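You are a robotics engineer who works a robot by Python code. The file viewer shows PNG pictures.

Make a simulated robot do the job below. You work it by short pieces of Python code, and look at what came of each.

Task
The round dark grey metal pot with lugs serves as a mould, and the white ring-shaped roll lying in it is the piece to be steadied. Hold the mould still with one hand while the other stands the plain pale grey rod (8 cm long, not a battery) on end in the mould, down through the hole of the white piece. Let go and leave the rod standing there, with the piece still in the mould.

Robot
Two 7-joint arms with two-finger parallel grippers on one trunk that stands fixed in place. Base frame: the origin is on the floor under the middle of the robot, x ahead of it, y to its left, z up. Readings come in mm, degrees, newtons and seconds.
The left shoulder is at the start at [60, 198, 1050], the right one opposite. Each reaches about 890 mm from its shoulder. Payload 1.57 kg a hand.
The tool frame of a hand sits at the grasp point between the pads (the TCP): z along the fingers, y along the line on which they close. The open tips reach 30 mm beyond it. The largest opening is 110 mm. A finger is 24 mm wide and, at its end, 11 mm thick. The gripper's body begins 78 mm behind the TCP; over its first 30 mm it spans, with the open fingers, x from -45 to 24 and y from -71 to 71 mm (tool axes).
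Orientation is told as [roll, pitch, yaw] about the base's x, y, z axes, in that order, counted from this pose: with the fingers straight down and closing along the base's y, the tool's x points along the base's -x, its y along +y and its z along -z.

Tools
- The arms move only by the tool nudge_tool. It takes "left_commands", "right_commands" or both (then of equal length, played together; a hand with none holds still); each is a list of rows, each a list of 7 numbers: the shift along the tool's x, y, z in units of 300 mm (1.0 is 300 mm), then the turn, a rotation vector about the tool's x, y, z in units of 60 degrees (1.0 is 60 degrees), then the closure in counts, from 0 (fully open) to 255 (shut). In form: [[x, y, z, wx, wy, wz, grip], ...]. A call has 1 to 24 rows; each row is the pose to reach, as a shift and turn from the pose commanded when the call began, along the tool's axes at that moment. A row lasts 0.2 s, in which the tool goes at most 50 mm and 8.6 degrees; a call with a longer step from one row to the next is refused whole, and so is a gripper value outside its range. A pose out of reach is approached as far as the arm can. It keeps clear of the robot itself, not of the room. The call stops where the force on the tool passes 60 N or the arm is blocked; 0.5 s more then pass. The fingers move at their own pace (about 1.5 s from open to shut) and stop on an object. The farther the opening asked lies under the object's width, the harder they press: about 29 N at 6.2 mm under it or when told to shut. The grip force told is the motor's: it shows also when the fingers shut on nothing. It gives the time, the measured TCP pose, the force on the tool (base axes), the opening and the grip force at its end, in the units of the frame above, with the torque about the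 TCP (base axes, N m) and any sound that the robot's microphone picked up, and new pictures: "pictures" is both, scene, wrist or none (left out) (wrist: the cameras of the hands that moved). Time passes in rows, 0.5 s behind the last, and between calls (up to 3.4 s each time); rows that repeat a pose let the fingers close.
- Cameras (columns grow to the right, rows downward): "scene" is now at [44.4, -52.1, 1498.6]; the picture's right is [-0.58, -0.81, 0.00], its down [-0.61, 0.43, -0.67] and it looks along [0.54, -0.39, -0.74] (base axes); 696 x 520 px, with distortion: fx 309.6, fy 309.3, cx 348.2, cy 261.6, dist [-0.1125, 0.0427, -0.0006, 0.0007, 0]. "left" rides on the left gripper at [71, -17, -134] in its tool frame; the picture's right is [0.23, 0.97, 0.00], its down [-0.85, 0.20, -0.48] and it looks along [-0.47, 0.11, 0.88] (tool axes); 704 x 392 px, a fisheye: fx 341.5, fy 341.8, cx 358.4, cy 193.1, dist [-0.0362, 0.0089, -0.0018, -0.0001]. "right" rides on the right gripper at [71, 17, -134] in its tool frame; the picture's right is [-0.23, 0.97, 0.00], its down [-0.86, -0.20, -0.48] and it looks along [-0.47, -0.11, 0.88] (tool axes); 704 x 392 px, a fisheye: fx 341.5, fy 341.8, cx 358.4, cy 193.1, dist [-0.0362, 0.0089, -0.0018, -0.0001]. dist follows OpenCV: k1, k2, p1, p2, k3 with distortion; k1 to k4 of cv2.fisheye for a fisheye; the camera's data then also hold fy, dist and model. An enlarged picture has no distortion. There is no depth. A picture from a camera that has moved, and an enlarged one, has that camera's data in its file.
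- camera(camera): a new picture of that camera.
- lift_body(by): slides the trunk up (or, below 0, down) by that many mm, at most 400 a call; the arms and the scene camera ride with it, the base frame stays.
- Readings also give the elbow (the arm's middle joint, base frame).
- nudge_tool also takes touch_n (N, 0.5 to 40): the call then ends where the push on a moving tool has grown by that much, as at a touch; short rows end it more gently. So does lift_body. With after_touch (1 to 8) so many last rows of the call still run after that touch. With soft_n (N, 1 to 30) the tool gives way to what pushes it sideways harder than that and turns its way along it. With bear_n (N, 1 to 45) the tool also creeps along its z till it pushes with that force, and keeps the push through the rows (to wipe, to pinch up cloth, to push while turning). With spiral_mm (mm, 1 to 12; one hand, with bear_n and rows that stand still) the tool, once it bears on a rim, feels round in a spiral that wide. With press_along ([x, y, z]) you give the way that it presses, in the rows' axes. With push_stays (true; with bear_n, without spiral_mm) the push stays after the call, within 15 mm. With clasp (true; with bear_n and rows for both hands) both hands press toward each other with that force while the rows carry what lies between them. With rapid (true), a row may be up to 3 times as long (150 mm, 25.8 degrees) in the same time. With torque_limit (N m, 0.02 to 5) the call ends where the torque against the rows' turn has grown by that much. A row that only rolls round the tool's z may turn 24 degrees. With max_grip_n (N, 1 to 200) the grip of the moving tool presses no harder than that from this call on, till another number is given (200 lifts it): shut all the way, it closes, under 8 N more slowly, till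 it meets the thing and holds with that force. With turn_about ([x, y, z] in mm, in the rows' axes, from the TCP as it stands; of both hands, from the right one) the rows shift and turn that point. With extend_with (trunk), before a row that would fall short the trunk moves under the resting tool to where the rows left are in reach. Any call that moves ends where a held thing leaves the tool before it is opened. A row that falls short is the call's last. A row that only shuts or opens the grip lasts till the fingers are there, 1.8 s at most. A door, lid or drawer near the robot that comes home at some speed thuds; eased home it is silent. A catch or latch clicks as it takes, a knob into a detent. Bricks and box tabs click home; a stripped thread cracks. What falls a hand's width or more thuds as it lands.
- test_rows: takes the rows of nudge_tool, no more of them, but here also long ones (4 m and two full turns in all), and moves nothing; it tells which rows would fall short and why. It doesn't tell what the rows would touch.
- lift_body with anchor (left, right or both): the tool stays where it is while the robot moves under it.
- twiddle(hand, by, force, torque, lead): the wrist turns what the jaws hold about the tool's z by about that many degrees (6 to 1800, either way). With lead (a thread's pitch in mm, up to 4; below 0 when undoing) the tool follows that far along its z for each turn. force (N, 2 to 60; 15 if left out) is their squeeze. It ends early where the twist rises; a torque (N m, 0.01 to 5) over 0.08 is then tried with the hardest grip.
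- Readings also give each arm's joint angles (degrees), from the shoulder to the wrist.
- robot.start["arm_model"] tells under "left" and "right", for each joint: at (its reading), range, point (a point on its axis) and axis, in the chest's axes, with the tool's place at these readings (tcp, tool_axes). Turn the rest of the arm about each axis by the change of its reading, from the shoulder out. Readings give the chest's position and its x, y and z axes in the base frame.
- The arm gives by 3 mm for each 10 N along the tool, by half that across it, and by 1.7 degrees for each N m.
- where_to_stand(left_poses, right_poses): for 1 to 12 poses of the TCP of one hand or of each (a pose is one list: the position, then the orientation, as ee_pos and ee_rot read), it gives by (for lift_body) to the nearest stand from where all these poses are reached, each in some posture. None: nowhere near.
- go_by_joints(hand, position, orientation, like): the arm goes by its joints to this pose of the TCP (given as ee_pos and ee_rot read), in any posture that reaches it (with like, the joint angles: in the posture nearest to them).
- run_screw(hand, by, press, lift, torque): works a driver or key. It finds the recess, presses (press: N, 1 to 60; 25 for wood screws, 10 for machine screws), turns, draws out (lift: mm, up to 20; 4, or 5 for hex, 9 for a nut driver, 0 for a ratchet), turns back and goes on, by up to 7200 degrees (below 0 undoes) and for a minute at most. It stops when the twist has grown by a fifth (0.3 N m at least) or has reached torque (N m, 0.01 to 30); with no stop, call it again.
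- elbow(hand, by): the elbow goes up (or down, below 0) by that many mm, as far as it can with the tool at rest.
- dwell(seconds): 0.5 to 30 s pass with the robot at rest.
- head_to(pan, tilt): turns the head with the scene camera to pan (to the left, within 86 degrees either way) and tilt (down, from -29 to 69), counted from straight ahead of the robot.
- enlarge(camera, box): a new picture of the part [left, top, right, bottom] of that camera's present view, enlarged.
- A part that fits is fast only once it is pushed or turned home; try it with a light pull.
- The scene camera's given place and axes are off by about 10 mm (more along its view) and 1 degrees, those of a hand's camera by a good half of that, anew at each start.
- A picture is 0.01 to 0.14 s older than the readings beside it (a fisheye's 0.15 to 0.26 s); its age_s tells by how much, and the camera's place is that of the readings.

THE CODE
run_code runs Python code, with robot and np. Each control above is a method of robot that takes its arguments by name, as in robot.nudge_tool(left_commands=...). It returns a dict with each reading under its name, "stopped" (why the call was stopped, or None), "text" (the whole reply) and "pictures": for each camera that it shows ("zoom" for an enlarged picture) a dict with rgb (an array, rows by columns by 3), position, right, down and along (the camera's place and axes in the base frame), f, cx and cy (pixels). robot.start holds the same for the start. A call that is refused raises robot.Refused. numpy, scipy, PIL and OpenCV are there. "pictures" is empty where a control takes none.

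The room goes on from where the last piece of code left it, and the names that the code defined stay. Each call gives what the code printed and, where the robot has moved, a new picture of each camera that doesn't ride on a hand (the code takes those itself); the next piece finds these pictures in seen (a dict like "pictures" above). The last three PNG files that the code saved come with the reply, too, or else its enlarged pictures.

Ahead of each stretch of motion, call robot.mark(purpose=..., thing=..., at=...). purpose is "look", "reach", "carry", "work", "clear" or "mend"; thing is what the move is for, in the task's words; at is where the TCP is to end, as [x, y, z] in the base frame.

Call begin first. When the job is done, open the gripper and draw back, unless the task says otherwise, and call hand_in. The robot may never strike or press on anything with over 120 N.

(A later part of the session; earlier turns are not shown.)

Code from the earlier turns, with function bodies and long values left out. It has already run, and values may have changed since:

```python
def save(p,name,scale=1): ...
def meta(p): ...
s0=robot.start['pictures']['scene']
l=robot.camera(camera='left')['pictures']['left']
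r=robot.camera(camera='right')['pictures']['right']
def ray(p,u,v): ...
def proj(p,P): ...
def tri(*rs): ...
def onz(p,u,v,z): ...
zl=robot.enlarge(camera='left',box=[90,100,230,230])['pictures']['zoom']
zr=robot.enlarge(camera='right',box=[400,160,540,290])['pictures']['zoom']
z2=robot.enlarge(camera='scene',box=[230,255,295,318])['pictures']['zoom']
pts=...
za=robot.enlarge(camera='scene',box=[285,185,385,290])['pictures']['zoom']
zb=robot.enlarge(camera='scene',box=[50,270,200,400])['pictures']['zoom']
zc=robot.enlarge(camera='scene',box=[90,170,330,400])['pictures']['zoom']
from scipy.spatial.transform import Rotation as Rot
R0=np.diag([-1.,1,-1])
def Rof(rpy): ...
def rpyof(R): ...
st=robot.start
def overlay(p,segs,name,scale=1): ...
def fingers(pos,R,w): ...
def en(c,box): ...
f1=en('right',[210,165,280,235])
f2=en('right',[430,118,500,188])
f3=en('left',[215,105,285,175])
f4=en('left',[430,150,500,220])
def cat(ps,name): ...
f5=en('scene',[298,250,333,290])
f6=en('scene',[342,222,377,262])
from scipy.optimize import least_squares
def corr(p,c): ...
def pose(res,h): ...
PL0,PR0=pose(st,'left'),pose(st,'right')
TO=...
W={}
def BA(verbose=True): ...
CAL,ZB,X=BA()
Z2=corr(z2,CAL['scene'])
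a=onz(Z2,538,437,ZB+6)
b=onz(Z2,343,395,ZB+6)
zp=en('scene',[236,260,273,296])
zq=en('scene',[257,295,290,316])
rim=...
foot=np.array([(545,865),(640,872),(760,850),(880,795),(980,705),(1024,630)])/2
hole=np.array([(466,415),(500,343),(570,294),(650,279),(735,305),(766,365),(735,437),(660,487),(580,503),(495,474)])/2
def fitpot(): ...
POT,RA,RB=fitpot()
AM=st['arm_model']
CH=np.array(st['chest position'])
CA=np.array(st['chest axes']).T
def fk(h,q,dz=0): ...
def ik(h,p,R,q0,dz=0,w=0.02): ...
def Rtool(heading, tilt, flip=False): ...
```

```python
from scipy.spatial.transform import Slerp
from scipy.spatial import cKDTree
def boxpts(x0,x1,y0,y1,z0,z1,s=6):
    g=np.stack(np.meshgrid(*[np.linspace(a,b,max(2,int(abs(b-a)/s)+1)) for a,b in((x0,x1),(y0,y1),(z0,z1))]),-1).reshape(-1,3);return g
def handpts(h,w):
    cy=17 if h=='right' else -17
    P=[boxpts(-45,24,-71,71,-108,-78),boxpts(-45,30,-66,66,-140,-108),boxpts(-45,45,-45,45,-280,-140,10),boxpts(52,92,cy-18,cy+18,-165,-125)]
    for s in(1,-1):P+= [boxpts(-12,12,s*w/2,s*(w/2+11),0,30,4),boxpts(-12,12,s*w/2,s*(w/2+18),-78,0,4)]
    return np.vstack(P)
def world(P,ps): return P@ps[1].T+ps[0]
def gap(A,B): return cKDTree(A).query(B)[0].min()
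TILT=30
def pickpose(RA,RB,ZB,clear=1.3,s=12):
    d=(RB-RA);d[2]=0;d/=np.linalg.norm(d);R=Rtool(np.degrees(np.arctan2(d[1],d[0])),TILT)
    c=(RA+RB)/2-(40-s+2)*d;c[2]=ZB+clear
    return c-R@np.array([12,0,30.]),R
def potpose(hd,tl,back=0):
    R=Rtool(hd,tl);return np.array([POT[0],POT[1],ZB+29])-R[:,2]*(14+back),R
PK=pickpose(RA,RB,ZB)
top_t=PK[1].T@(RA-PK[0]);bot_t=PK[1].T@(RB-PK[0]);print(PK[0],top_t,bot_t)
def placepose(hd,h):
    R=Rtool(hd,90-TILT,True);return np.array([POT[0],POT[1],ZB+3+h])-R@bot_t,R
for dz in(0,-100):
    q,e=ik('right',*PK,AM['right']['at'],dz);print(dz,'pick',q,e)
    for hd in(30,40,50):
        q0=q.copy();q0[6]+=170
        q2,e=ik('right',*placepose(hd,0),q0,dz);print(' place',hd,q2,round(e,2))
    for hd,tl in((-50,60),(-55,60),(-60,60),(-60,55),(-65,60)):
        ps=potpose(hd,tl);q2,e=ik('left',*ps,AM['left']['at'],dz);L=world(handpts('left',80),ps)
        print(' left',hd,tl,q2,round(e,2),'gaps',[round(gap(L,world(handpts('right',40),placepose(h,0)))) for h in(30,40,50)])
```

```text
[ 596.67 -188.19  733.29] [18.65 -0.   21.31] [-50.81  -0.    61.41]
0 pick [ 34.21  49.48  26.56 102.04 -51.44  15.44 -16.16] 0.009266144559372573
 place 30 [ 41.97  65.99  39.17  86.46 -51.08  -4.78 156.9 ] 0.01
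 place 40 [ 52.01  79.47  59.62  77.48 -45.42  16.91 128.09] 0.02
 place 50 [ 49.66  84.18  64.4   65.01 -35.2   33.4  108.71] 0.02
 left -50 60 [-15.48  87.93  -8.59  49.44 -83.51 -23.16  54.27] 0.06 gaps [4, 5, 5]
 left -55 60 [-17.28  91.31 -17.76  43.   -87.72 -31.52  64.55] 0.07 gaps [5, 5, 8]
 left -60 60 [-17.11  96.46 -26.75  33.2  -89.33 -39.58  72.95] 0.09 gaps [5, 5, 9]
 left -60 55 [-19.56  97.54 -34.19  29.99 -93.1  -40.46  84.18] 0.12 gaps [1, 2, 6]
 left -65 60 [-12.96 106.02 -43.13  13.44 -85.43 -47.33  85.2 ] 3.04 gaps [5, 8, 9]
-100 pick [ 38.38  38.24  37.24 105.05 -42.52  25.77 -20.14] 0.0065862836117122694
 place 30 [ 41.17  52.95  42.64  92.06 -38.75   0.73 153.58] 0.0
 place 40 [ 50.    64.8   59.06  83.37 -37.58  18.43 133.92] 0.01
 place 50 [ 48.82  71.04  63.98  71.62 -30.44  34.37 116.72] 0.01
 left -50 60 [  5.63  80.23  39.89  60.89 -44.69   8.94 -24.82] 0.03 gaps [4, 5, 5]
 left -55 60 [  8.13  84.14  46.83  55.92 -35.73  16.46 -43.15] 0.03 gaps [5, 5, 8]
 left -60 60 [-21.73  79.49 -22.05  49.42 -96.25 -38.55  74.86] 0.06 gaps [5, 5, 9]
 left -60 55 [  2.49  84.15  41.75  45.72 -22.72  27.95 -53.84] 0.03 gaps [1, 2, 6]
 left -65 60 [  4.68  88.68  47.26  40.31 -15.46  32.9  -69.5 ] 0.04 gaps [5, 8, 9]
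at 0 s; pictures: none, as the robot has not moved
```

```python
TILT=35
def potpose(hd,tl,back=0):
    R=Rtool(hd,tl);return np.array([POT[0],POT[1],ZB+25])-R[:,2]*(18+back),R
PK=pickpose(RA,RB,ZB,s=10.5)
top_t=PK[1].T@(RA-PK[0]);bot_t=PK[1].T@(RB-PK[0]);print(PK[0],top_t,bot_t)
for hd,tl in((-50,60),(-55,60),(-60,60)):
    ps=potpose(hd,tl);q2,e=ik('left',*ps,AM['left']['at'],0);L=world(handpts('left',80),ps)
    print(' left',hd,tl,q2,round(e,2),L[:,2].min(),'gaps',[(round(gap(L,world(handpts('right',11),placepose(h,0)))),round(gap(L,world(handpts('right',26),placepose(h,0))))) for h in(40,50,55)])
def prof(n,ramp=0.25):
    t=(np.arange(n)+0.5)/n;v=np.minimum(1,np.minimum(t,1-t)/ramp);return np.cumsum(v)/v.sum()
def bez(P,s):
    P=[np.array(p,float) for p in P]
    while len(P)>1:P=[a*(1-s)+b*s for a,b in zip(P,P[1:])]
    return P[0]
def path(a,b,n,via=(),ramp=0.25):
    rv=Rot.from_matrix(a[1].T@b[1]).as_rotvec()
    return [(bez([a[0],*via,b[0]],s),a[1]@Rot.from_rotvec(rv*s).as_matrix()) for s in prof(n,ramp)]
def cnt(w): return float(np.clip(255*(1-w/110),0,255))
def rows(a,P,g):
    g=np.broadcast_to(g,(len(P),))
    return [[float(v) for v in (*(a[1].T@(p-a[0])/300),*(Rot.from_matrix(a[1].T@R).as_rotvec(degrees=True)/60),gg)] for (p,R),gg in zip(P,g)]
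LH=-55
preR=(PK[0]-PK[1][:,2]*55,PK[1]);preL=potpose(LH,60,85)
n=16
pR=path(PR0,preR,n,[preR[0]-preR[1][:,2]*100]);pL=path(PL0,preL,n,[preL[0]-preL[1][:,2]*90])
rR=rows(PR0,pR,np.linspace(10,cnt(40),n));rL=rows(PL0,pL,0)
print(preR[0],preL[0],[round(gap(world(handpts('left',110),a),world(handpts('right',60),b))) for a,b in zip(pL,pR)])
print(robot.test_rows(left_commands=rL,right_commands=rR)['text'])
print(robot.test_rows(left_commands=rows(PL0,pL+path(preL,potpose(LH,60),4),0))['text'])
```

```text
[ 593.41 -190.95  732.77] [16.64 -0.   21.63] [-49.06  -0.    67.63]
 left -50 60 [-14.69  87.41  -7.31  50.65 -82.98 -22.85  52.11] 0.06 708.6178970623923 gaps [(18, 15), (20, 17), (22, 18)]
 left -55 60 [-16.76  90.68 -16.68  44.32 -87.52 -31.3   62.85] 0.06 708.6178970623923 gaps [(19, 15), (22, 18), (22, 18)]
 left -60 60 [-16.83  95.63 -25.47  34.89 -89.45 -39.36  71.26] 0.09 708.6178970623923 gaps [(20, 17), (22, 18), (23, 18)]
[ 569.33 -211.33  777.82] [705.04 -86.85 776.51] [259, 248, 232, 211, 190, 173, 159, 149, 134, 121, 110, 101, 94, 89, 87, 86]
every row is in reach
every row is in reach
at 0 s; pictures: scene
```

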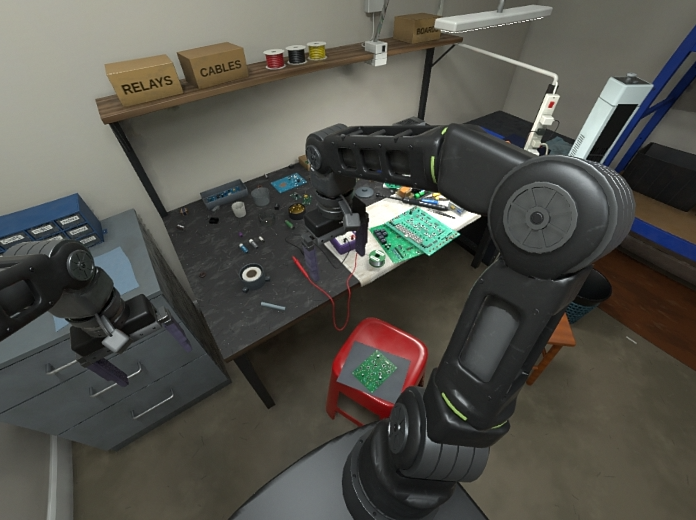

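```python
robot.mark(purpose='reach',thing='the mould (left hand) and the pale grey rod (right hand)',at=[float(v) for v in preL[0]])
res=robot.nudge_tool(left_commands=rL,right_commands=rR,pictures='wrist');print(res['text'])
l1=res['pictures']['left'];r1=res['pictures']['right'];save(l1,'l1.png',2);save(r1,'r1.png',2)
PL1,PR1=pose(res,'left'),pose(res,'right');print(preL[0],rpyof(preL[1]),preR[0],rpyof(preR[1]))
```

```text
time: 4.3
left_ee_pos: [704.1, -85.7, 777.3]
left_ee_rot: [-0.2, -60.0, -54.9]
left_ft_force: [0.0, 0.6, -0.5]
left_wrist_torque: [-0.01, 0.0, 0.03]
left_grip_width: 109.9
left_grasp_force: 0.1
left_joint angles: [24.0, 82.9, 48.1, 75.2, -49.7, 8.4, -37.8]
left_elbow: [352.1, 299.9, 1027.3]
right_ee_pos: [567.9, -209.5, 778.4]
right_ee_rot: [-0.1, -34.9, 40.4]
right_ft_force: [-0.6, -0.9, 0.5]
right_wrist_torque: [-0.02, 0.0, 0.03]
right_grip_width: 40.5
right_grasp_force: 0.0
right_joint angles: [45.7, 40.7, 34.4, 112.4, -44.1, 11.9, -26.1]
right_elbow: [230.5, -409.6, 1201.6]
left joints allow a turn about the tool's z of: [150.0, -310.0]
right joints allow a turn about the tool's z of: [300.0, -170.0]
trunk travel left (down, up): [-498.0, 92.0]
chest position: [2.5, 0.3, 1049.6]
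chest axes: [[1.0, 0.0, -0.0022], [0.0, 1.0, 0.0006], [0.0022, -0.0006, 1.0]]
head pan, tilt: [-35.4, 48.0]
[705.04 -86.85 776.51] [ -0. -60. -55.] [ 569.33 -211.33  777.82] [  0.   -35.    40.23]
at 4 s; pictures: scene, l1.png, r1.png
```

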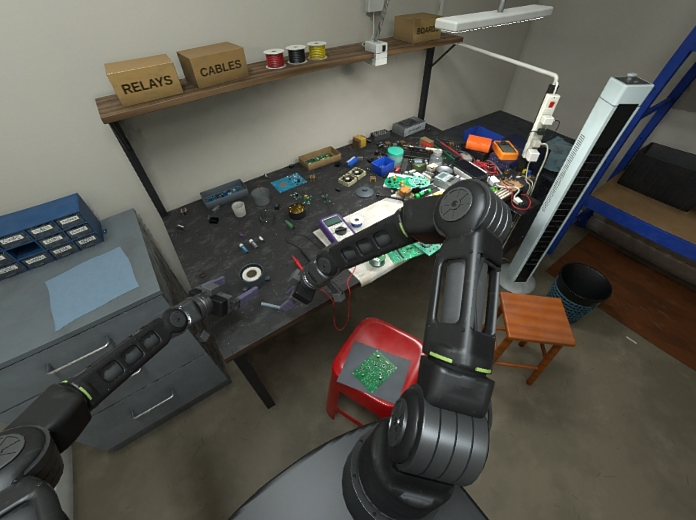

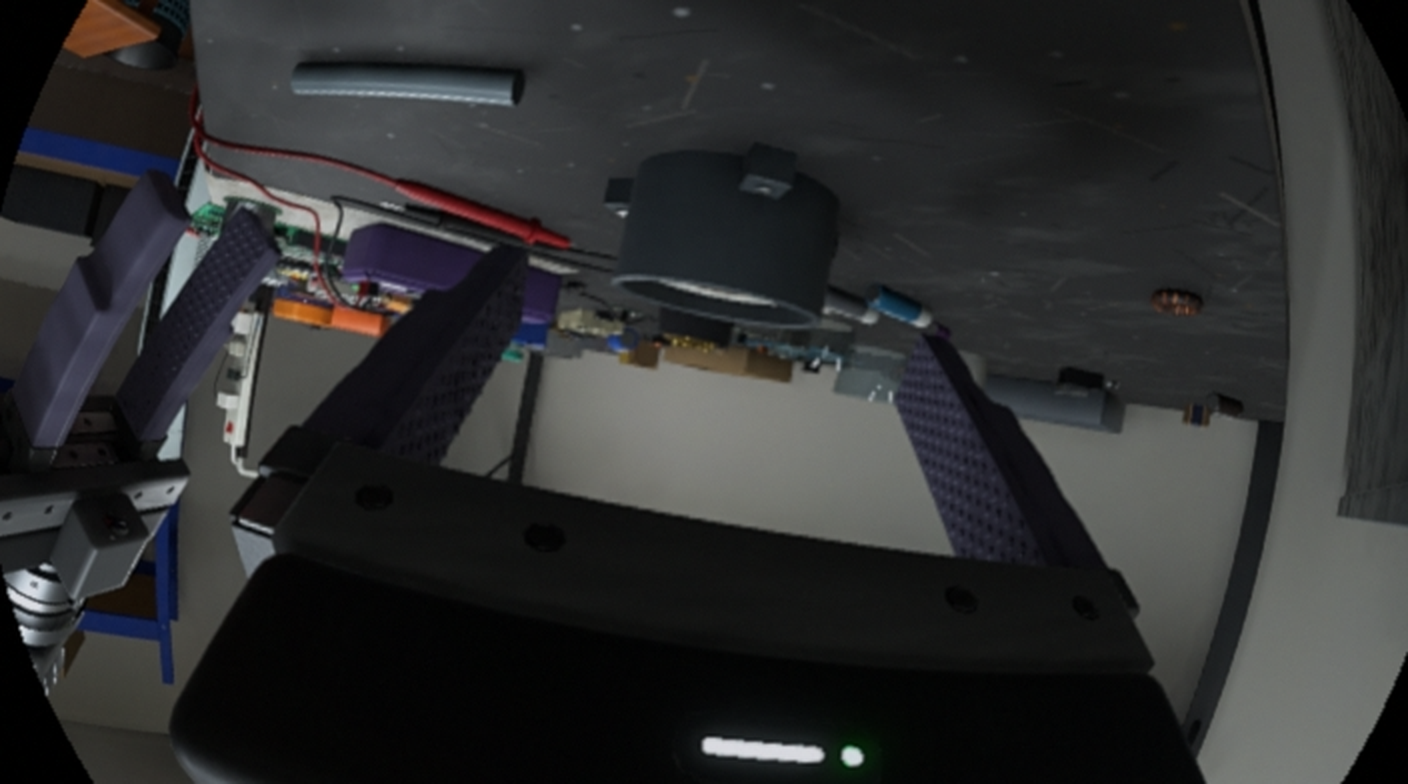

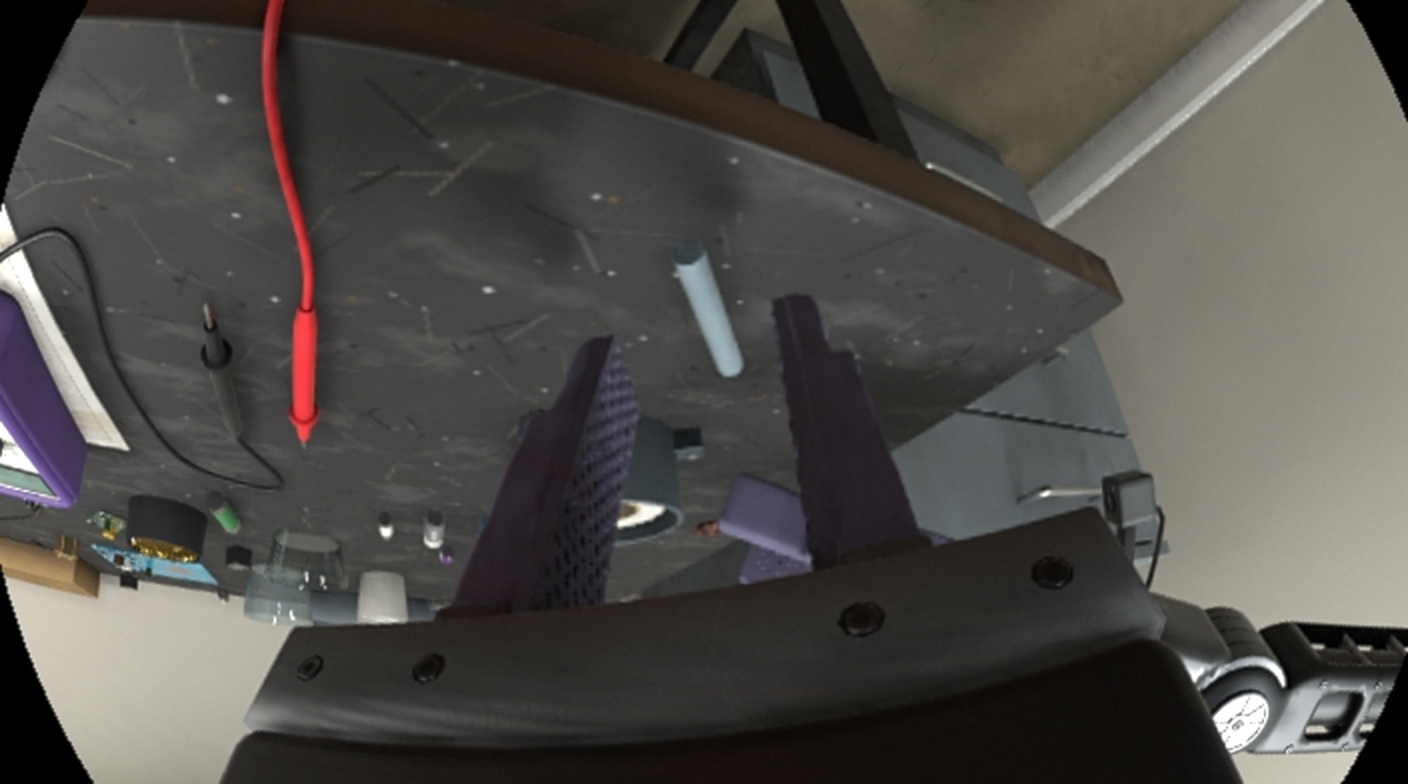

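```python
o=robot.camera(camera='right');print(o['text']);print(o.keys())
r1b=o['pictures']['right'];print(r1['position'],r1b['position'],r1['along']-r1b['along'])
g1=en('right',[230,70,410,220]);g2=en('left',[135,5,275,85]);g3=en('left',[290,55,430,175]);g4=en('scene',[225,265,305,320])
print(l1['position'],g2['position'],g4['position'],s0['position'])
save(g1,'g1.png',2);cat([g2,g3],'g23.png');save(g4,'g4.png',2)
```

```text
taken
dict_keys(['stopped', 'text', 'taken', 'pictures'])
[ 454.4 -286.7  848.5] [ 454.4 -286.7  848.5] [0. 0. 0.]
[603.8  27.7 782.2] [603.8  27.7 782.2] [  45.9  -52.4 1498.6] [  44.4  -52.1 1498.6]
at 4 s; pictures: g1.png, g23.png, g4.png
```

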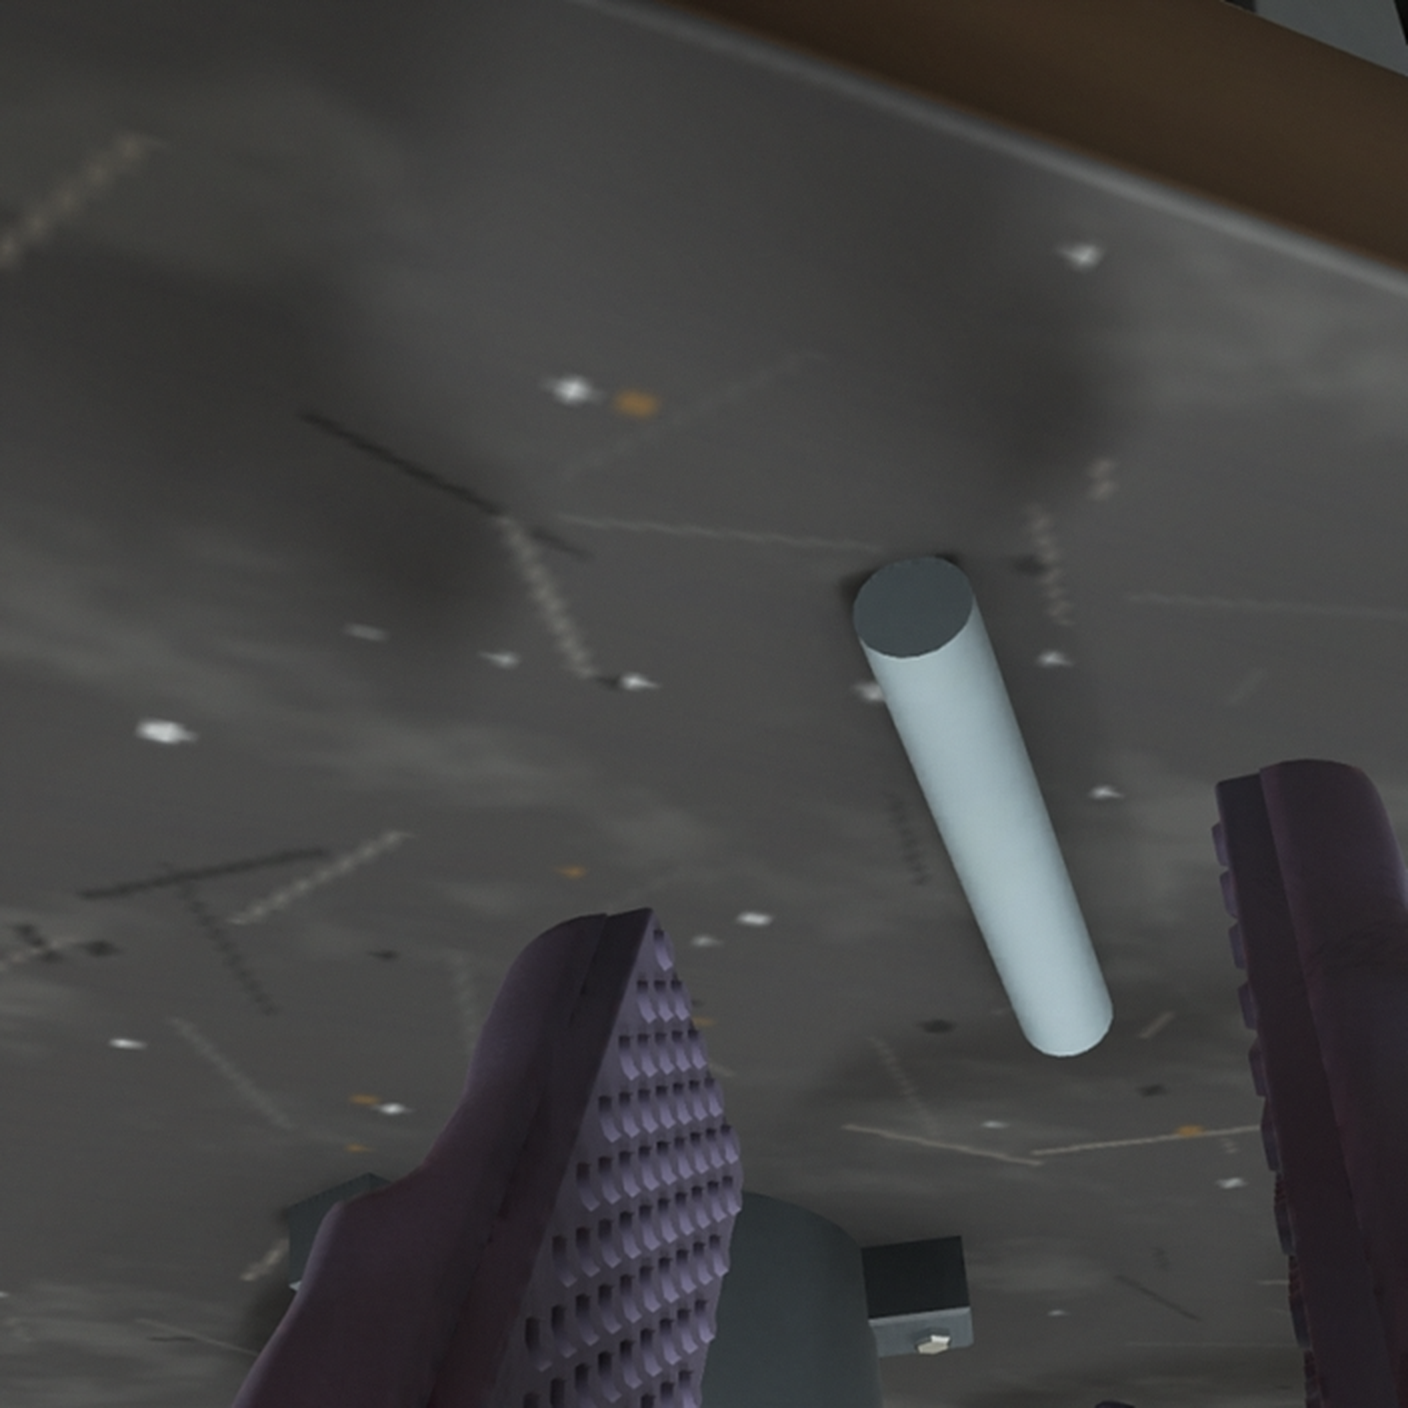

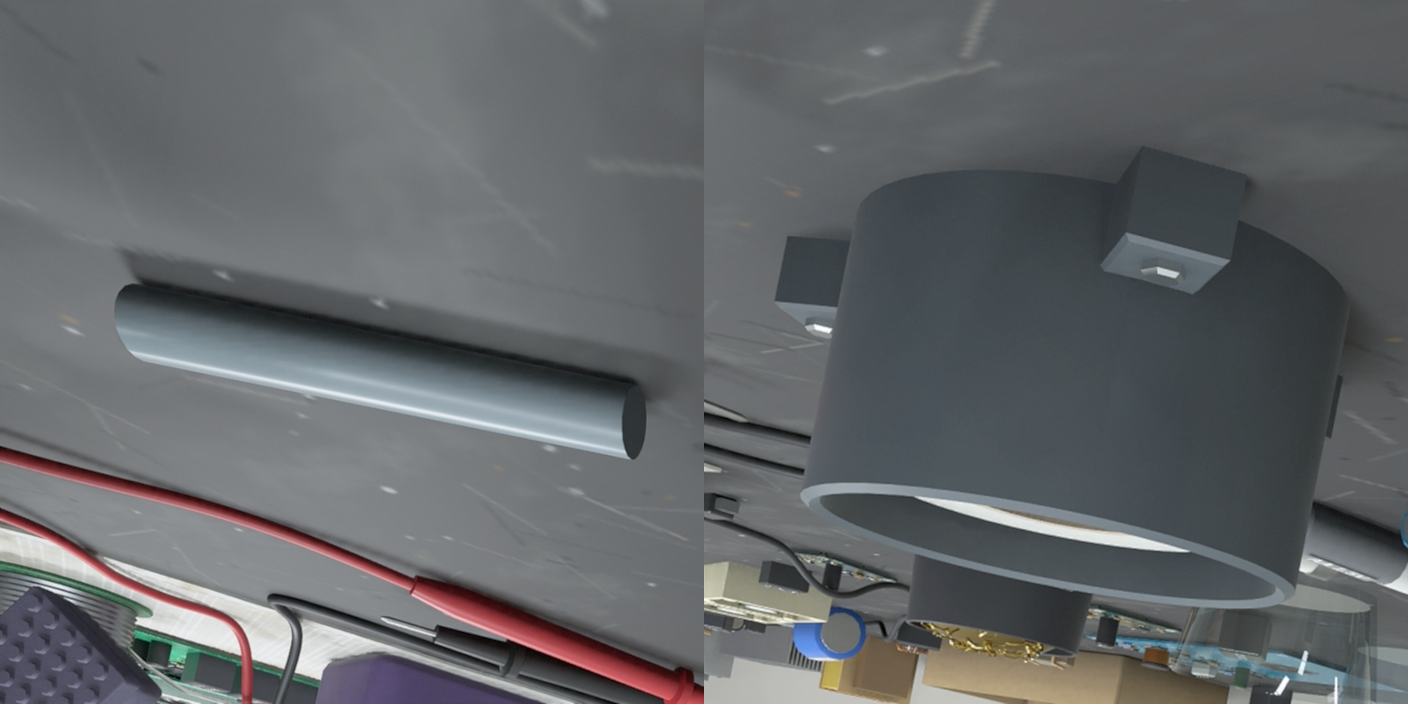

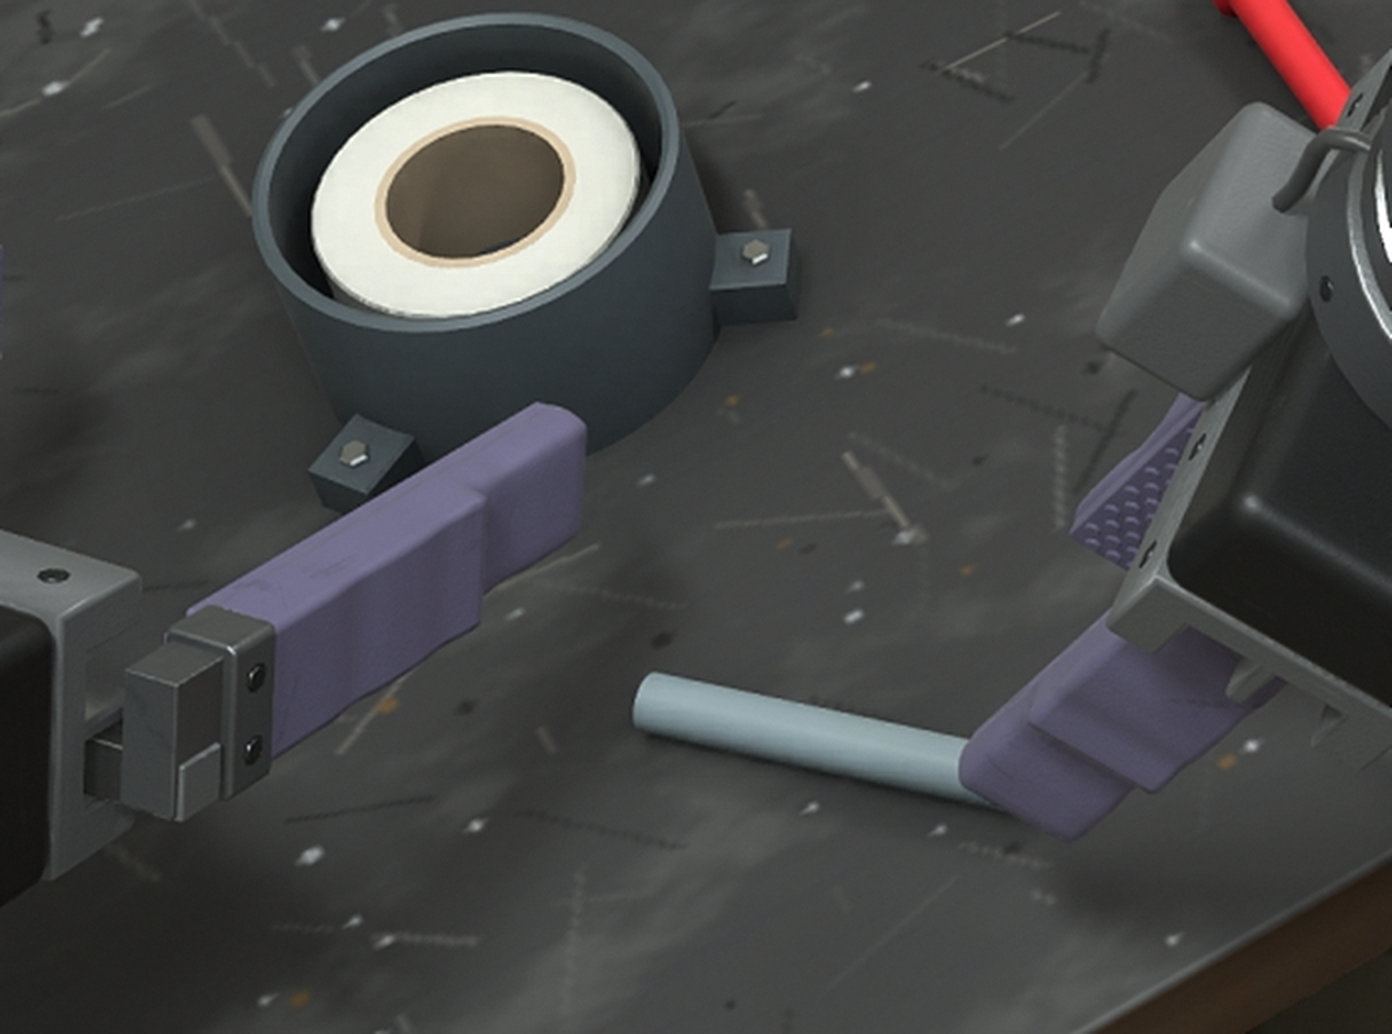

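```python
h=lambda u,v:((u+.5)/2-.5,(v+.5)/2-.5)
W['rodend'][1].extend([('right',g1,h(913,607)),('scene',zq,(526,306))])
W['w'][1].extend([('right',g1,h(572,389)),('left',g2,(71,331)),('scene',g4,h(1251,746))])
W['o'][1].extend([('right',g1,h(636,403)),('left',g2,(69,319)),('scene',g4,h(1227,762))])
W['b'][1].append(('right',g1,h(163,731)));W['s4'][1].append(('right',g1,h(634,682)))
W['rodfar']=(False,[('right',g1,h(1067,1021)),('left',g2,(634,421)),('scene',zq,(172,230))])
W['p1']=(True,[('right',g1,h(1052,659)),('left',g2,(222,275)),('scene',zq,(426,342))])
W['p2']=(True,[('right',g1,h(1103,793)),('left',g2,(379,303)),('scene',zq,(315,323))])
W['p3']=(True,[('right',g1,h(754,918)),('left',g2,(549,450)),('scene',zq,(351,157)),('right',zr,(253,255))])
W['p4']=(True,[('right',g1,h(1230,1183)),('left',g3,(876-704,51)),('scene',g4,h(0,0))][:2])
W['p5']=(True,[('right',g1,h(1081,255)),('scene',zq,(629,437)),('right',zr,(183,22)),('left',zl,(357,210))])
W['lugb']=(True,[('right',g1,h(961,1236)),('left',g3,(1143-704,147)),('scene',zp,h(460,958))])
W['lugt']=(False,[('right',g1,h(970,1308)),('left',g3,(1126-704,233)),('scene',zp,h(435,898))])
W['lug2b']=(True,[('right',g1,h(370,1173)),('left',g3,(787-704,237)),('scene',zp,h(1156,604))])
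W['corner'][1].append(('right',r1,h(1118,300)))
CAL,ZB,X=BA()
POT,RA_,RB_=fitpot()
G3=corr(g3,CAL['left'])
rimL=np.array([(801,497),(900,482),(1050,501),(1200,543),(1297,590),(1230,608),(1080,589),(900,544)])-[704,0]
s=least_squares(lambda x:[np.linalg.norm(onz(G3,*q,ZB+POT[3])[:2]-x[:2])-x[2] for q in rimL],[756,-160,40]);print('left view rim',s.x)
G1=corr(g1,CAL['right']);print('right view rod',onz(G1,*h(913,607),ZB+5.4),onz(G1,*h(1067,1021),ZB+5.4))
print('tips',proj(G1,world(np.array([[11.8,-21.2,30],[11.8,21.2,30]]),PR1))*2)
```

```text
{'scene': array([ 0.42,  1.64,  1.58,  0.51, -0.72,  0.78]), 'left': array([ 0.89, -0.03, -8.95, -0.69, -0.52,  0.34]), 'right': array([ 5.78, -6.  , -1.41, -0.04, -0.3 ,  0.46])}
bench 702.2897746085652 0.3573442667939664 tool [ 11.69  55.8   30.28  23.82  25.02  45.69 -86.81]
res [0.57 0.3  0.64 0.09 0.14 0.46 0.15 0.32 0.46 0.18 0.28 0.74 0.5  0.41
 0.15 0.38 0.31 0.08 0.18 0.15 0.24 0.16 0.22 0.4  0.48 0.2  0.23] world rms 0.6868986477206058 3.0865522215982915
rodend [ 595.14 -191.09  707.4 ] [0.63 0.42 0.74]
w [ 585.63 -225.93  702.22] [0.39 0.39 0.39]
o [ 585.35 -220.66  702.21] [0.39 0.39 0.4 ]
b [ 640.72 -246.12  702.28] [0.56 0.45 0.4 ]
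bolt [ 735.16 -201.35  715.3 ] [3.56 0.75 4.06]
hole [ 758.05 -159.27  739.29] [3.38 0.85 3.48]
s4 [ 619.44 -207.79  702.31] [0.51 0.43 0.4 ]
ptip [ 787.59 -318.78  708.52] [1.71 1.02 1.83]
corner [551.22  27.73 702.12] [0.54 0.6  0.42]
rodfar [ 656.2  -139.44  707.58] [0.45 0.52 0.55]
p1 [ 603.18 -171.16  702.25] [0.42 0.48 0.39]
p2 [ 621.23 -154.52  702.26] [0.42 0.49 0.39]
p3 [ 655.07 -179.88  702.27] [0.41 0.45 0.39]
p4 [ 678.98 -103.61  712.03] [0.56 0.7  1.09]
p5 [ 557.72 -194.44  702.29] [0.44 0.41 0.4 ]
lugb [ 726.03 -116.29  702.29] [0.54 0.47 0.39]
lugt [ 726.08 -116.35  713.47] [0.56 0.48 0.52]
lug2b [ 726.07 -202.6   702.26] [0.55 0.52 0.39]
pot [ 759.09 -159.73   39.96   44.59] 0.3362261964691555
36 [ 760.89 -159.96   16.75]
38 [ 759.   -159.68   16.71]
40 [ 757.11 -159.4    16.66]
42 [ 755.22 -159.11   16.62]
lug [ 726.23 -116.28  702.29] [ 726.23 -116.35  713.46] 54.478731022527725
lug [ 726.24 -202.85  702.29] [ 726.26 -202.76  713.29] 54.206961679229245
bolt 49.010252931970584 120.97659356143275
bolt 48.2186714996348 -121.23814427874122
floor edge [(2, array([17.88, -2.95])), (4, array([16.03, -2.67])), (6, array([14.18, -2.4 ]))]
[ 594.37 -191.37  707.79] [ 655.88 -139.69  707.79] 80.34138774100552 40.03051935410253
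dia 10.752020904946352
left view rim [ 757.62 -156.66   41.05]
right view rod [ 594.93 -191.23  707.69] [ 657.83 -138.78  707.69]
tips [[ 661.95  882.96]
 [1228.26  754.83]]
at 4 s; pictures: none, as the robot has not moved
```

```python
W.pop('p4')
for p,ps in((r,PR0),(f1,PR0),(r1,PR1),(g1,PR1),(l,PL0),(l1,PL1),(g2,PL1)):
    print(ps[1].T@(p['position']-ps[0]),np.round(ps[1].T@p['along']*100,2),np.round(ps[1].T@p['right']*100,2))
CAL,ZB,X=BA()
POT,RA_,RB_=fitpot()
G3=corr(g3,CAL['left'])
s=least_squares(lambda x:[np.linalg.norm(onz(G3,*q,ZB+POT[3])[:2]-x[:2])-x[2] for q in rimL],[756,-160,40]);print('left view rim',s.x)
G1=corr(g1,CAL['right']);print('right view rod',onz(G1,*h(913,607),ZB+5.4),onz(G1,*h(1067,1021),ZB+5.4))
print('tips',proj(G1,world(np.array([[11.8,-21.2,30],[11.8,21.2,30]]),PR1))*2,g1['f'])
```

```text
[  72.83   16.03 -134.15] [-46.7  -10.86  87.75] [-22.67  97.4   -0.01]
[  72.83   16.03 -134.15] [-46.7  -10.86  87.75] [-22.67  97.4   -0.01]
[  71.82   14.53 -135.6 ] [-46.87 -10.92  87.67] [-22.67  97.4    0.01]
[  71.82   14.53 -135.6 ] [-46.87 -10.92  87.67] [-22.67  97.4    0.01]
[  71.66  -16.68 -133.18] [-46.73  10.6   87.77] [22.54 97.42  0.23]
[  70.98  -17.32 -132.68] [-46.51  10.99  87.84] [22.84 97.35 -0.08]
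[  70.98  -17.32 -132.68] [-46.51  10.99  87.84] [22.84 97.35 -0.08]
{'scene': array([ 0.63,  1.67,  1.59,  0.51, -0.74,  0.78]), 'left': array([ 0.88, -0.17, -8.96, -0.74, -0.5 ,  0.38]), 'right': array([ 5.77, -6.09, -1.52, -0.06, -0.29,  0.46])}
bench 701.9745542899652 0.35721039665665855 tool [ 11.71  55.82  30.28  23.89  25.03  45.71 -86.83]
res [0.57 0.31 0.65 0.12 0.21 0.52 0.14 0.35 0.5  0.18 0.29 0.7  0.49 0.4
 0.17 0.4  0.27 0.06 0.21 0.15 0.23 0.14 0.2  0.38 0.49 0.21 0.21] world rms 0.4935863153766353 1.5758547385914592
rodend [ 595.29 -191.    707.22] [0.63 0.42 0.74]
w [ 585.81 -225.89  701.95] [0.39 0.39 0.39]
o [ 585.53 -220.62  701.93] [0.39 0.39 0.39]
b [ 641.   -246.09  701.98] [0.56 0.45 0.4 ]
bolt [ 735.4  -201.28  715.19] [3.56 0.75 4.07]
hole [ 758.23 -159.19  739.27] [3.38 0.85 3.48]
s4 [ 619.7  -207.7   702.01] [0.51 0.43 0.4 ]
ptip [ 787.74 -318.75  708.45] [1.71 1.02 1.82]
corner [551.39  27.96 701.82] [0.52 0.59 0.41]
rodfar [ 656.28 -139.37  707.55] [0.45 0.52 0.54]
p1 [ 603.34 -171.1   701.99] [0.42 0.48 0.39]
p2 [ 621.37 -154.47  702.  ] [0.42 0.49 0.39]
p3 [ 655.27 -179.84  702.02] [0.42 0.45 0.39]
p5 [ 557.89 -194.33  701.98] [0.44 0.41 0.4 ]
lugb [ 726.25 -116.29  702.04] [0.55 0.47 0.39]
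lugt [ 726.16 -116.29  713.5 ] [0.56 0.48 0.52]
lug2b [ 726.34 -202.62  702.  ] [0.55 0.52 0.39]
pot [ 759.42 -159.68   39.98   44.6 ] 0.3416431166895748
36 [ 761.24 -159.91   16.76]
38 [ 759.34 -159.62   16.72]
40 [ 757.45 -159.34   16.67]
42 [ 755.56 -159.06   16.63]
lug [ 726.55 -116.2   701.97] [ 726.54 -116.27  713.15] 54.50713470452435
lug [ 726.55 -202.81  701.97] [ 726.57 -202.72  712.98] 54.22915098175075
bolt 49.031339012447326 120.97211883178409
bolt 48.23803743664341 -121.2390649838439
floor edge [(2, array([17.89, -2.94])), (4, array([16.04, -2.67])), (6, array([14.19, -2.39]))]
[ 594.61 -191.34  707.47] [ 656.16 -139.63  707.47] 80.3858665253806 40.03094161910939
dia 10.75673233444395
left view rim [ 759.37 -158.57   41.6 ]
right view rod [ 595.23 -191.04  707.37] [ 658.32 -138.42  707.37]
tips [[ 662.15  883.43]
 [1228.14  755.41]] 1215.9
at 4 s; pictures: none, as the robot has not moved
```

```python
def Bof(p):
    B=np.stack([p['right'],p['down'],p['along']],1).astype(float);U,_,Vt=np.linalg.svd(B);return U@Vt
def mount(hn):
    s=1 if hn=='right' else -1
    al=np.array([-.467,-s*.1085,.8776]);al/=np.linalg.norm(al);ri=np.array([-s*.1085,.467,0]);ri/=np.linalg.norm(ri)
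    return np.array([71,s*16.6,-134.]),np.stack([ri,np.cross(al,ri),al],1)
def cpose(p,hn):
    t,M=mount(hn);R=Bof(p)@M.T;return p['position']-R@t,R
cR0,cL0,cR1,cL1=cpose(r,'right'),cpose(l,'left'),cpose(r1,'right'),cpose(l1,'left')
for c in(cR0,cL0,cR1,cL1):print(c[0],rpyof(c[1]))
TO=[(c,p,(cR0 if ps is PR0 else cL0),k,uv) for c,p,ps,k,uv in TO]
CAL,ZB,X=BA()
POT,RA_,RB_=fitpot()
G3=corr(g3,CAL['left'])
s=least_squares(lambda x:[np.linalg.norm(onz(G3,*q,x[2])[:2]-x[:2])-40 for q in rimL],[756,-160,746]);print('left view rim',s.x)
G1=corr(g1,CAL['right']);print('right view rod',onz(G1,*h(913,607),ZB+5.4),onz(G1,*h(1067,1021),ZB+5.4))
print('tips',proj(G1,world(np.array([[11.8,-21.2,30],[11.8,21.2,30]]),cR1))*2)
overlay(corr(l1,CAL['left']),fingers(*cR1,41.5),'o1.png',2);overlay(corr(g4,CAL['scene']),fingers(*cR1,41.5)+fingers(*cL1,111),'o2.png',2)
```

```text
[ 431.18 -292.79 1018.76] [ 0.1   0.09 -0.02]
[448.   112.05 993.66] [-0.13  0.08  0.05]
[ 568.19 -212.1   779.51] [ -0.12 -35.01  40.38]
[704.32 -86.91 776.35] [ -0.39 -59.89 -54.65]
{'scene': array([ 1.64,  3.31,  0.97,  0.59, -0.7 ,  0.84]), 'left': array([ 0.79, -1.19, -8.44, -0.76, -0.58,  0.38]), 'right': array([ 5.06, -7.63, -2.24, -0.16, -0.39,  0.53])}
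bench 700.8633634957541 0.3552449184696564 tool [ 11.68  55.79  30.13  23.69  25.11  45.84 -86.57]
res [0.55 0.23 0.57 0.19 0.2  0.54 0.24 0.42 0.53 0.25 0.23 0.8  0.51 0.4
 0.14 0.37 0.24 0.04 0.25 0.13 0.23 0.09 0.15 0.34 0.52 0.19 0.22] world rms 0.5122932930483357 1.507445834311111
rodend [ 595.02 -192.21  706.14] [0.63 0.42 0.74]
w [ 585.52 -227.15  700.83] [0.39 0.39 0.39]
o [ 585.23 -221.87  700.81] [0.39 0.39 0.39]
b [ 640.8  -247.49  700.86] [0.56 0.45 0.4 ]
bolt [ 735.52 -202.7   714.22] [3.59 0.75 4.08]
hole [ 758.3  -160.54  738.51] [3.4  0.85 3.5 ]
s4 [ 619.48 -208.99  700.9 ] [0.52 0.43 0.4 ]
ptip [ 788.15 -320.67  707.25] [1.72 1.03 1.83]
corner [551.31  27.14 700.72] [0.55 0.59 0.41]
rodfar [ 656.36 -140.56  706.44] [0.45 0.52 0.55]
p1 [ 603.21 -172.27  700.87] [0.43 0.48 0.39]
p2 [ 621.33 -155.62  700.89] [0.42 0.49 0.38]
p3 [ 655.27 -181.1   700.9 ] [0.42 0.45 0.38]
p5 [ 557.53 -195.48  700.87] [0.44 0.41 0.4 ]
lugb [ 726.6  -117.53  700.93] [0.55 0.47 0.39]
lugt [ 726.51 -117.53  712.42] [0.56 0.48 0.53]
lug2b [ 726.55 -204.08  700.9 ] [0.55 0.53 0.39]
pot [ 759.7  -161.07   40.08   44.63] 0.3421213411824908
36 [ 761.55 -161.31   16.8 ]
38 [ 759.65 -161.02   16.76]
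40 [ 757.75 -160.73   16.72]
42 [ 755.86 -160.45   16.67]
lug [ 726.77 -117.48  700.86] [ 726.76 -117.55  712.04] 54.627506281724095
lug [ 726.71 -204.25  700.86] [ 726.73 -204.16  711.87] 54.34507772211286
bolt 49.13471045125582 120.94340584858325
bolt 48.335157643074275 -121.29537148940322
floor edge [(2, array([17.95, -2.99])), (4, array([16.1 , -2.71])), (6, array([14.24, -2.43]))]
[ 594.42 -192.57  706.36] [ 656.17 -140.86  706.36] 80.54091839669111 39.93999333903456
dia 10.774356050964064
left view rim [ 752.44 -151.15  747.22]
right view rod [ 594.99 -192.25  706.26] [ 658.51 -139.56  706.26]
tips [[ 643.95  911.2 ]
 [1211.8   782.72]]
at 4 s; pictures: o1.png, o2.png
```

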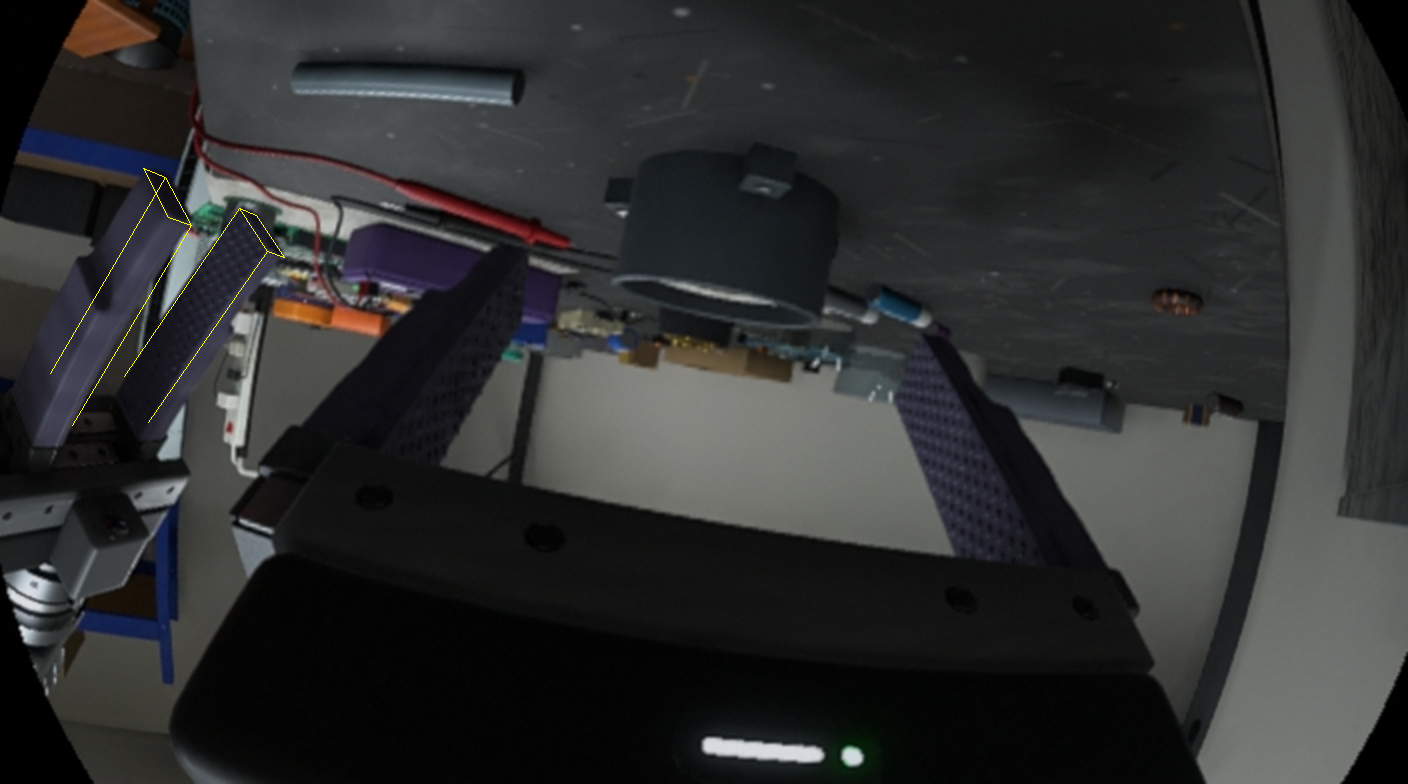

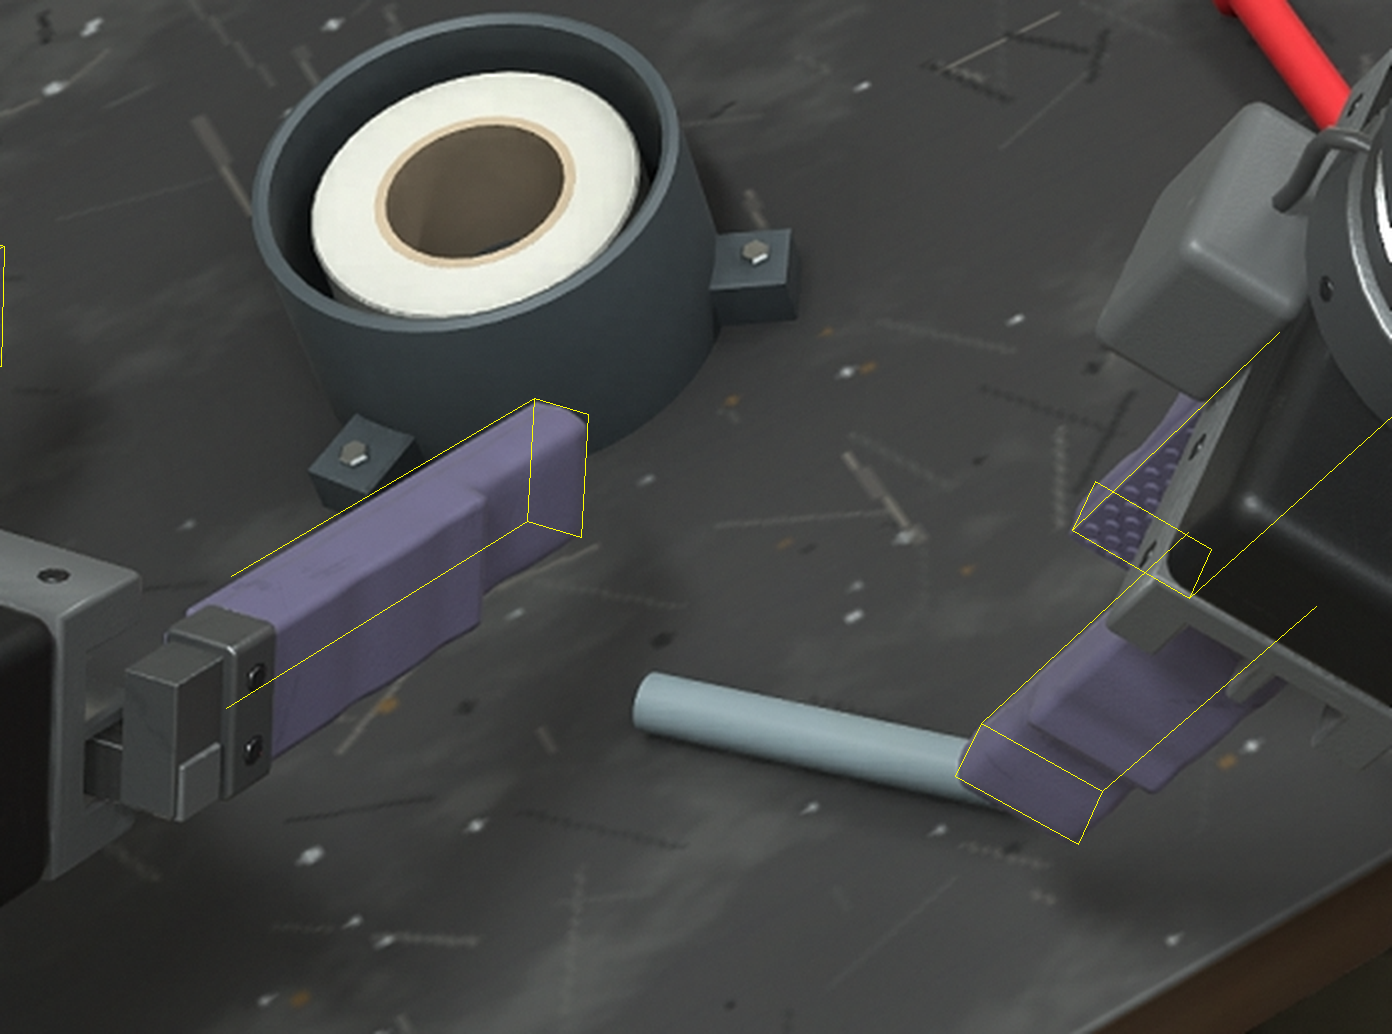

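```python
RA,RB=X['rodend'].copy(),X['rodfar'].copy();RA[2]=RB[2]=ZB+5.4
POT[:2]=[759.4,-160.9]
PK=pickpose(RA,RB,ZB,clear=0.9,s=10.5);GL=potpose(LH,60)
g=gap(world(handpts('left',110),GL),world(handpts('right',40),PK));print(g,PK[0],GL[0]);assert g>25
n=8
robot.mark(purpose='reach',thing='the mould (left hand) and the pale grey rod (right hand)',at=[float(v) for v in GL[0]])
res=robot.nudge_tool(left_commands=rows(cL1,path(cL1,GL,n,ramp=0.4),np.linspace(0,cnt(100),n)),right_commands=rows(cR1,path(cR1,PK,n,ramp=0.4),np.linspace(cnt(40),cnt(28),n)),pictures='wrist');print(res['text'])
l2=res['pictures']['left'];r2=res['pictures']['right']
cL2,cR2=cpose(l2,'left'),cpose(r2,'right')
for c in(cL2,cR2):print(c[0],rpyof(c[1]))
g5=en('right',[290,110,420,240]);save(g5,'g5.png');save(l2,'l2.png',2)
g6=en('scene',[215,255,305,325]);save(g6,'g6.png')
```

```text
51.62665764097586 [ 595.95 -191.42  733.22] [ 750.46 -148.13  734.86]
time: 6.9
left_ee_pos: [751.0, -147.0, 735.6]
left_ee_rot: [0.7, -60.1, -55.5]
left_ft_force: [0.3, 0.5, 0.0]
left_wrist_torque: [-0.02, 0.03, -0.03]
left_grip_width: 101.5
left_grasp_force: 0.1
left_joint angles: [11.9, 102.2, 60.6, 44.2, -49.0, 18.9, -52.5]
left_elbow: [354.6, 199.8, 960.8]
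right_ee_pos: [595.4, -190.1, 732.3]
right_ee_rot: [0.1, -35.0, 39.9]
right_ft_force: [0.2, -0.7, -0.2]
right_wrist_torque: [-0.02, 0.01, 0.0]
right_grip_width: 27.8
right_grasp_force: 0.0
right_joint angles: [36.8, 49.0, 26.1, 104.9, -46.1, 8.3, -23.2]
right_elbow: [275.7, -391.3, 1168.2]
left joints allow a turn about the tool's z of: [130.0, -280.0]
right joints allow a turn about the tool's z of: [300.0, -170.0]
trunk travel left (down, up): [-498.0, 92.0]
chest position: [2.7, 0.0, 1049.6]
chest axes: [[1.0, 0.0, -0.0025], [0.0, 1.0, 0.0008], [0.0025, -0.0008, 1.0]]
head pan, tilt: [-35.4, 48.0]
[ 750.86 -148.57  735.93] [  0.57 -59.91 -55.53]
[ 594.88 -191.59  732.25] [  0.11 -34.92  39.84]
at 7 s; pictures: scene, g5.png, l2.png, g6.png
```

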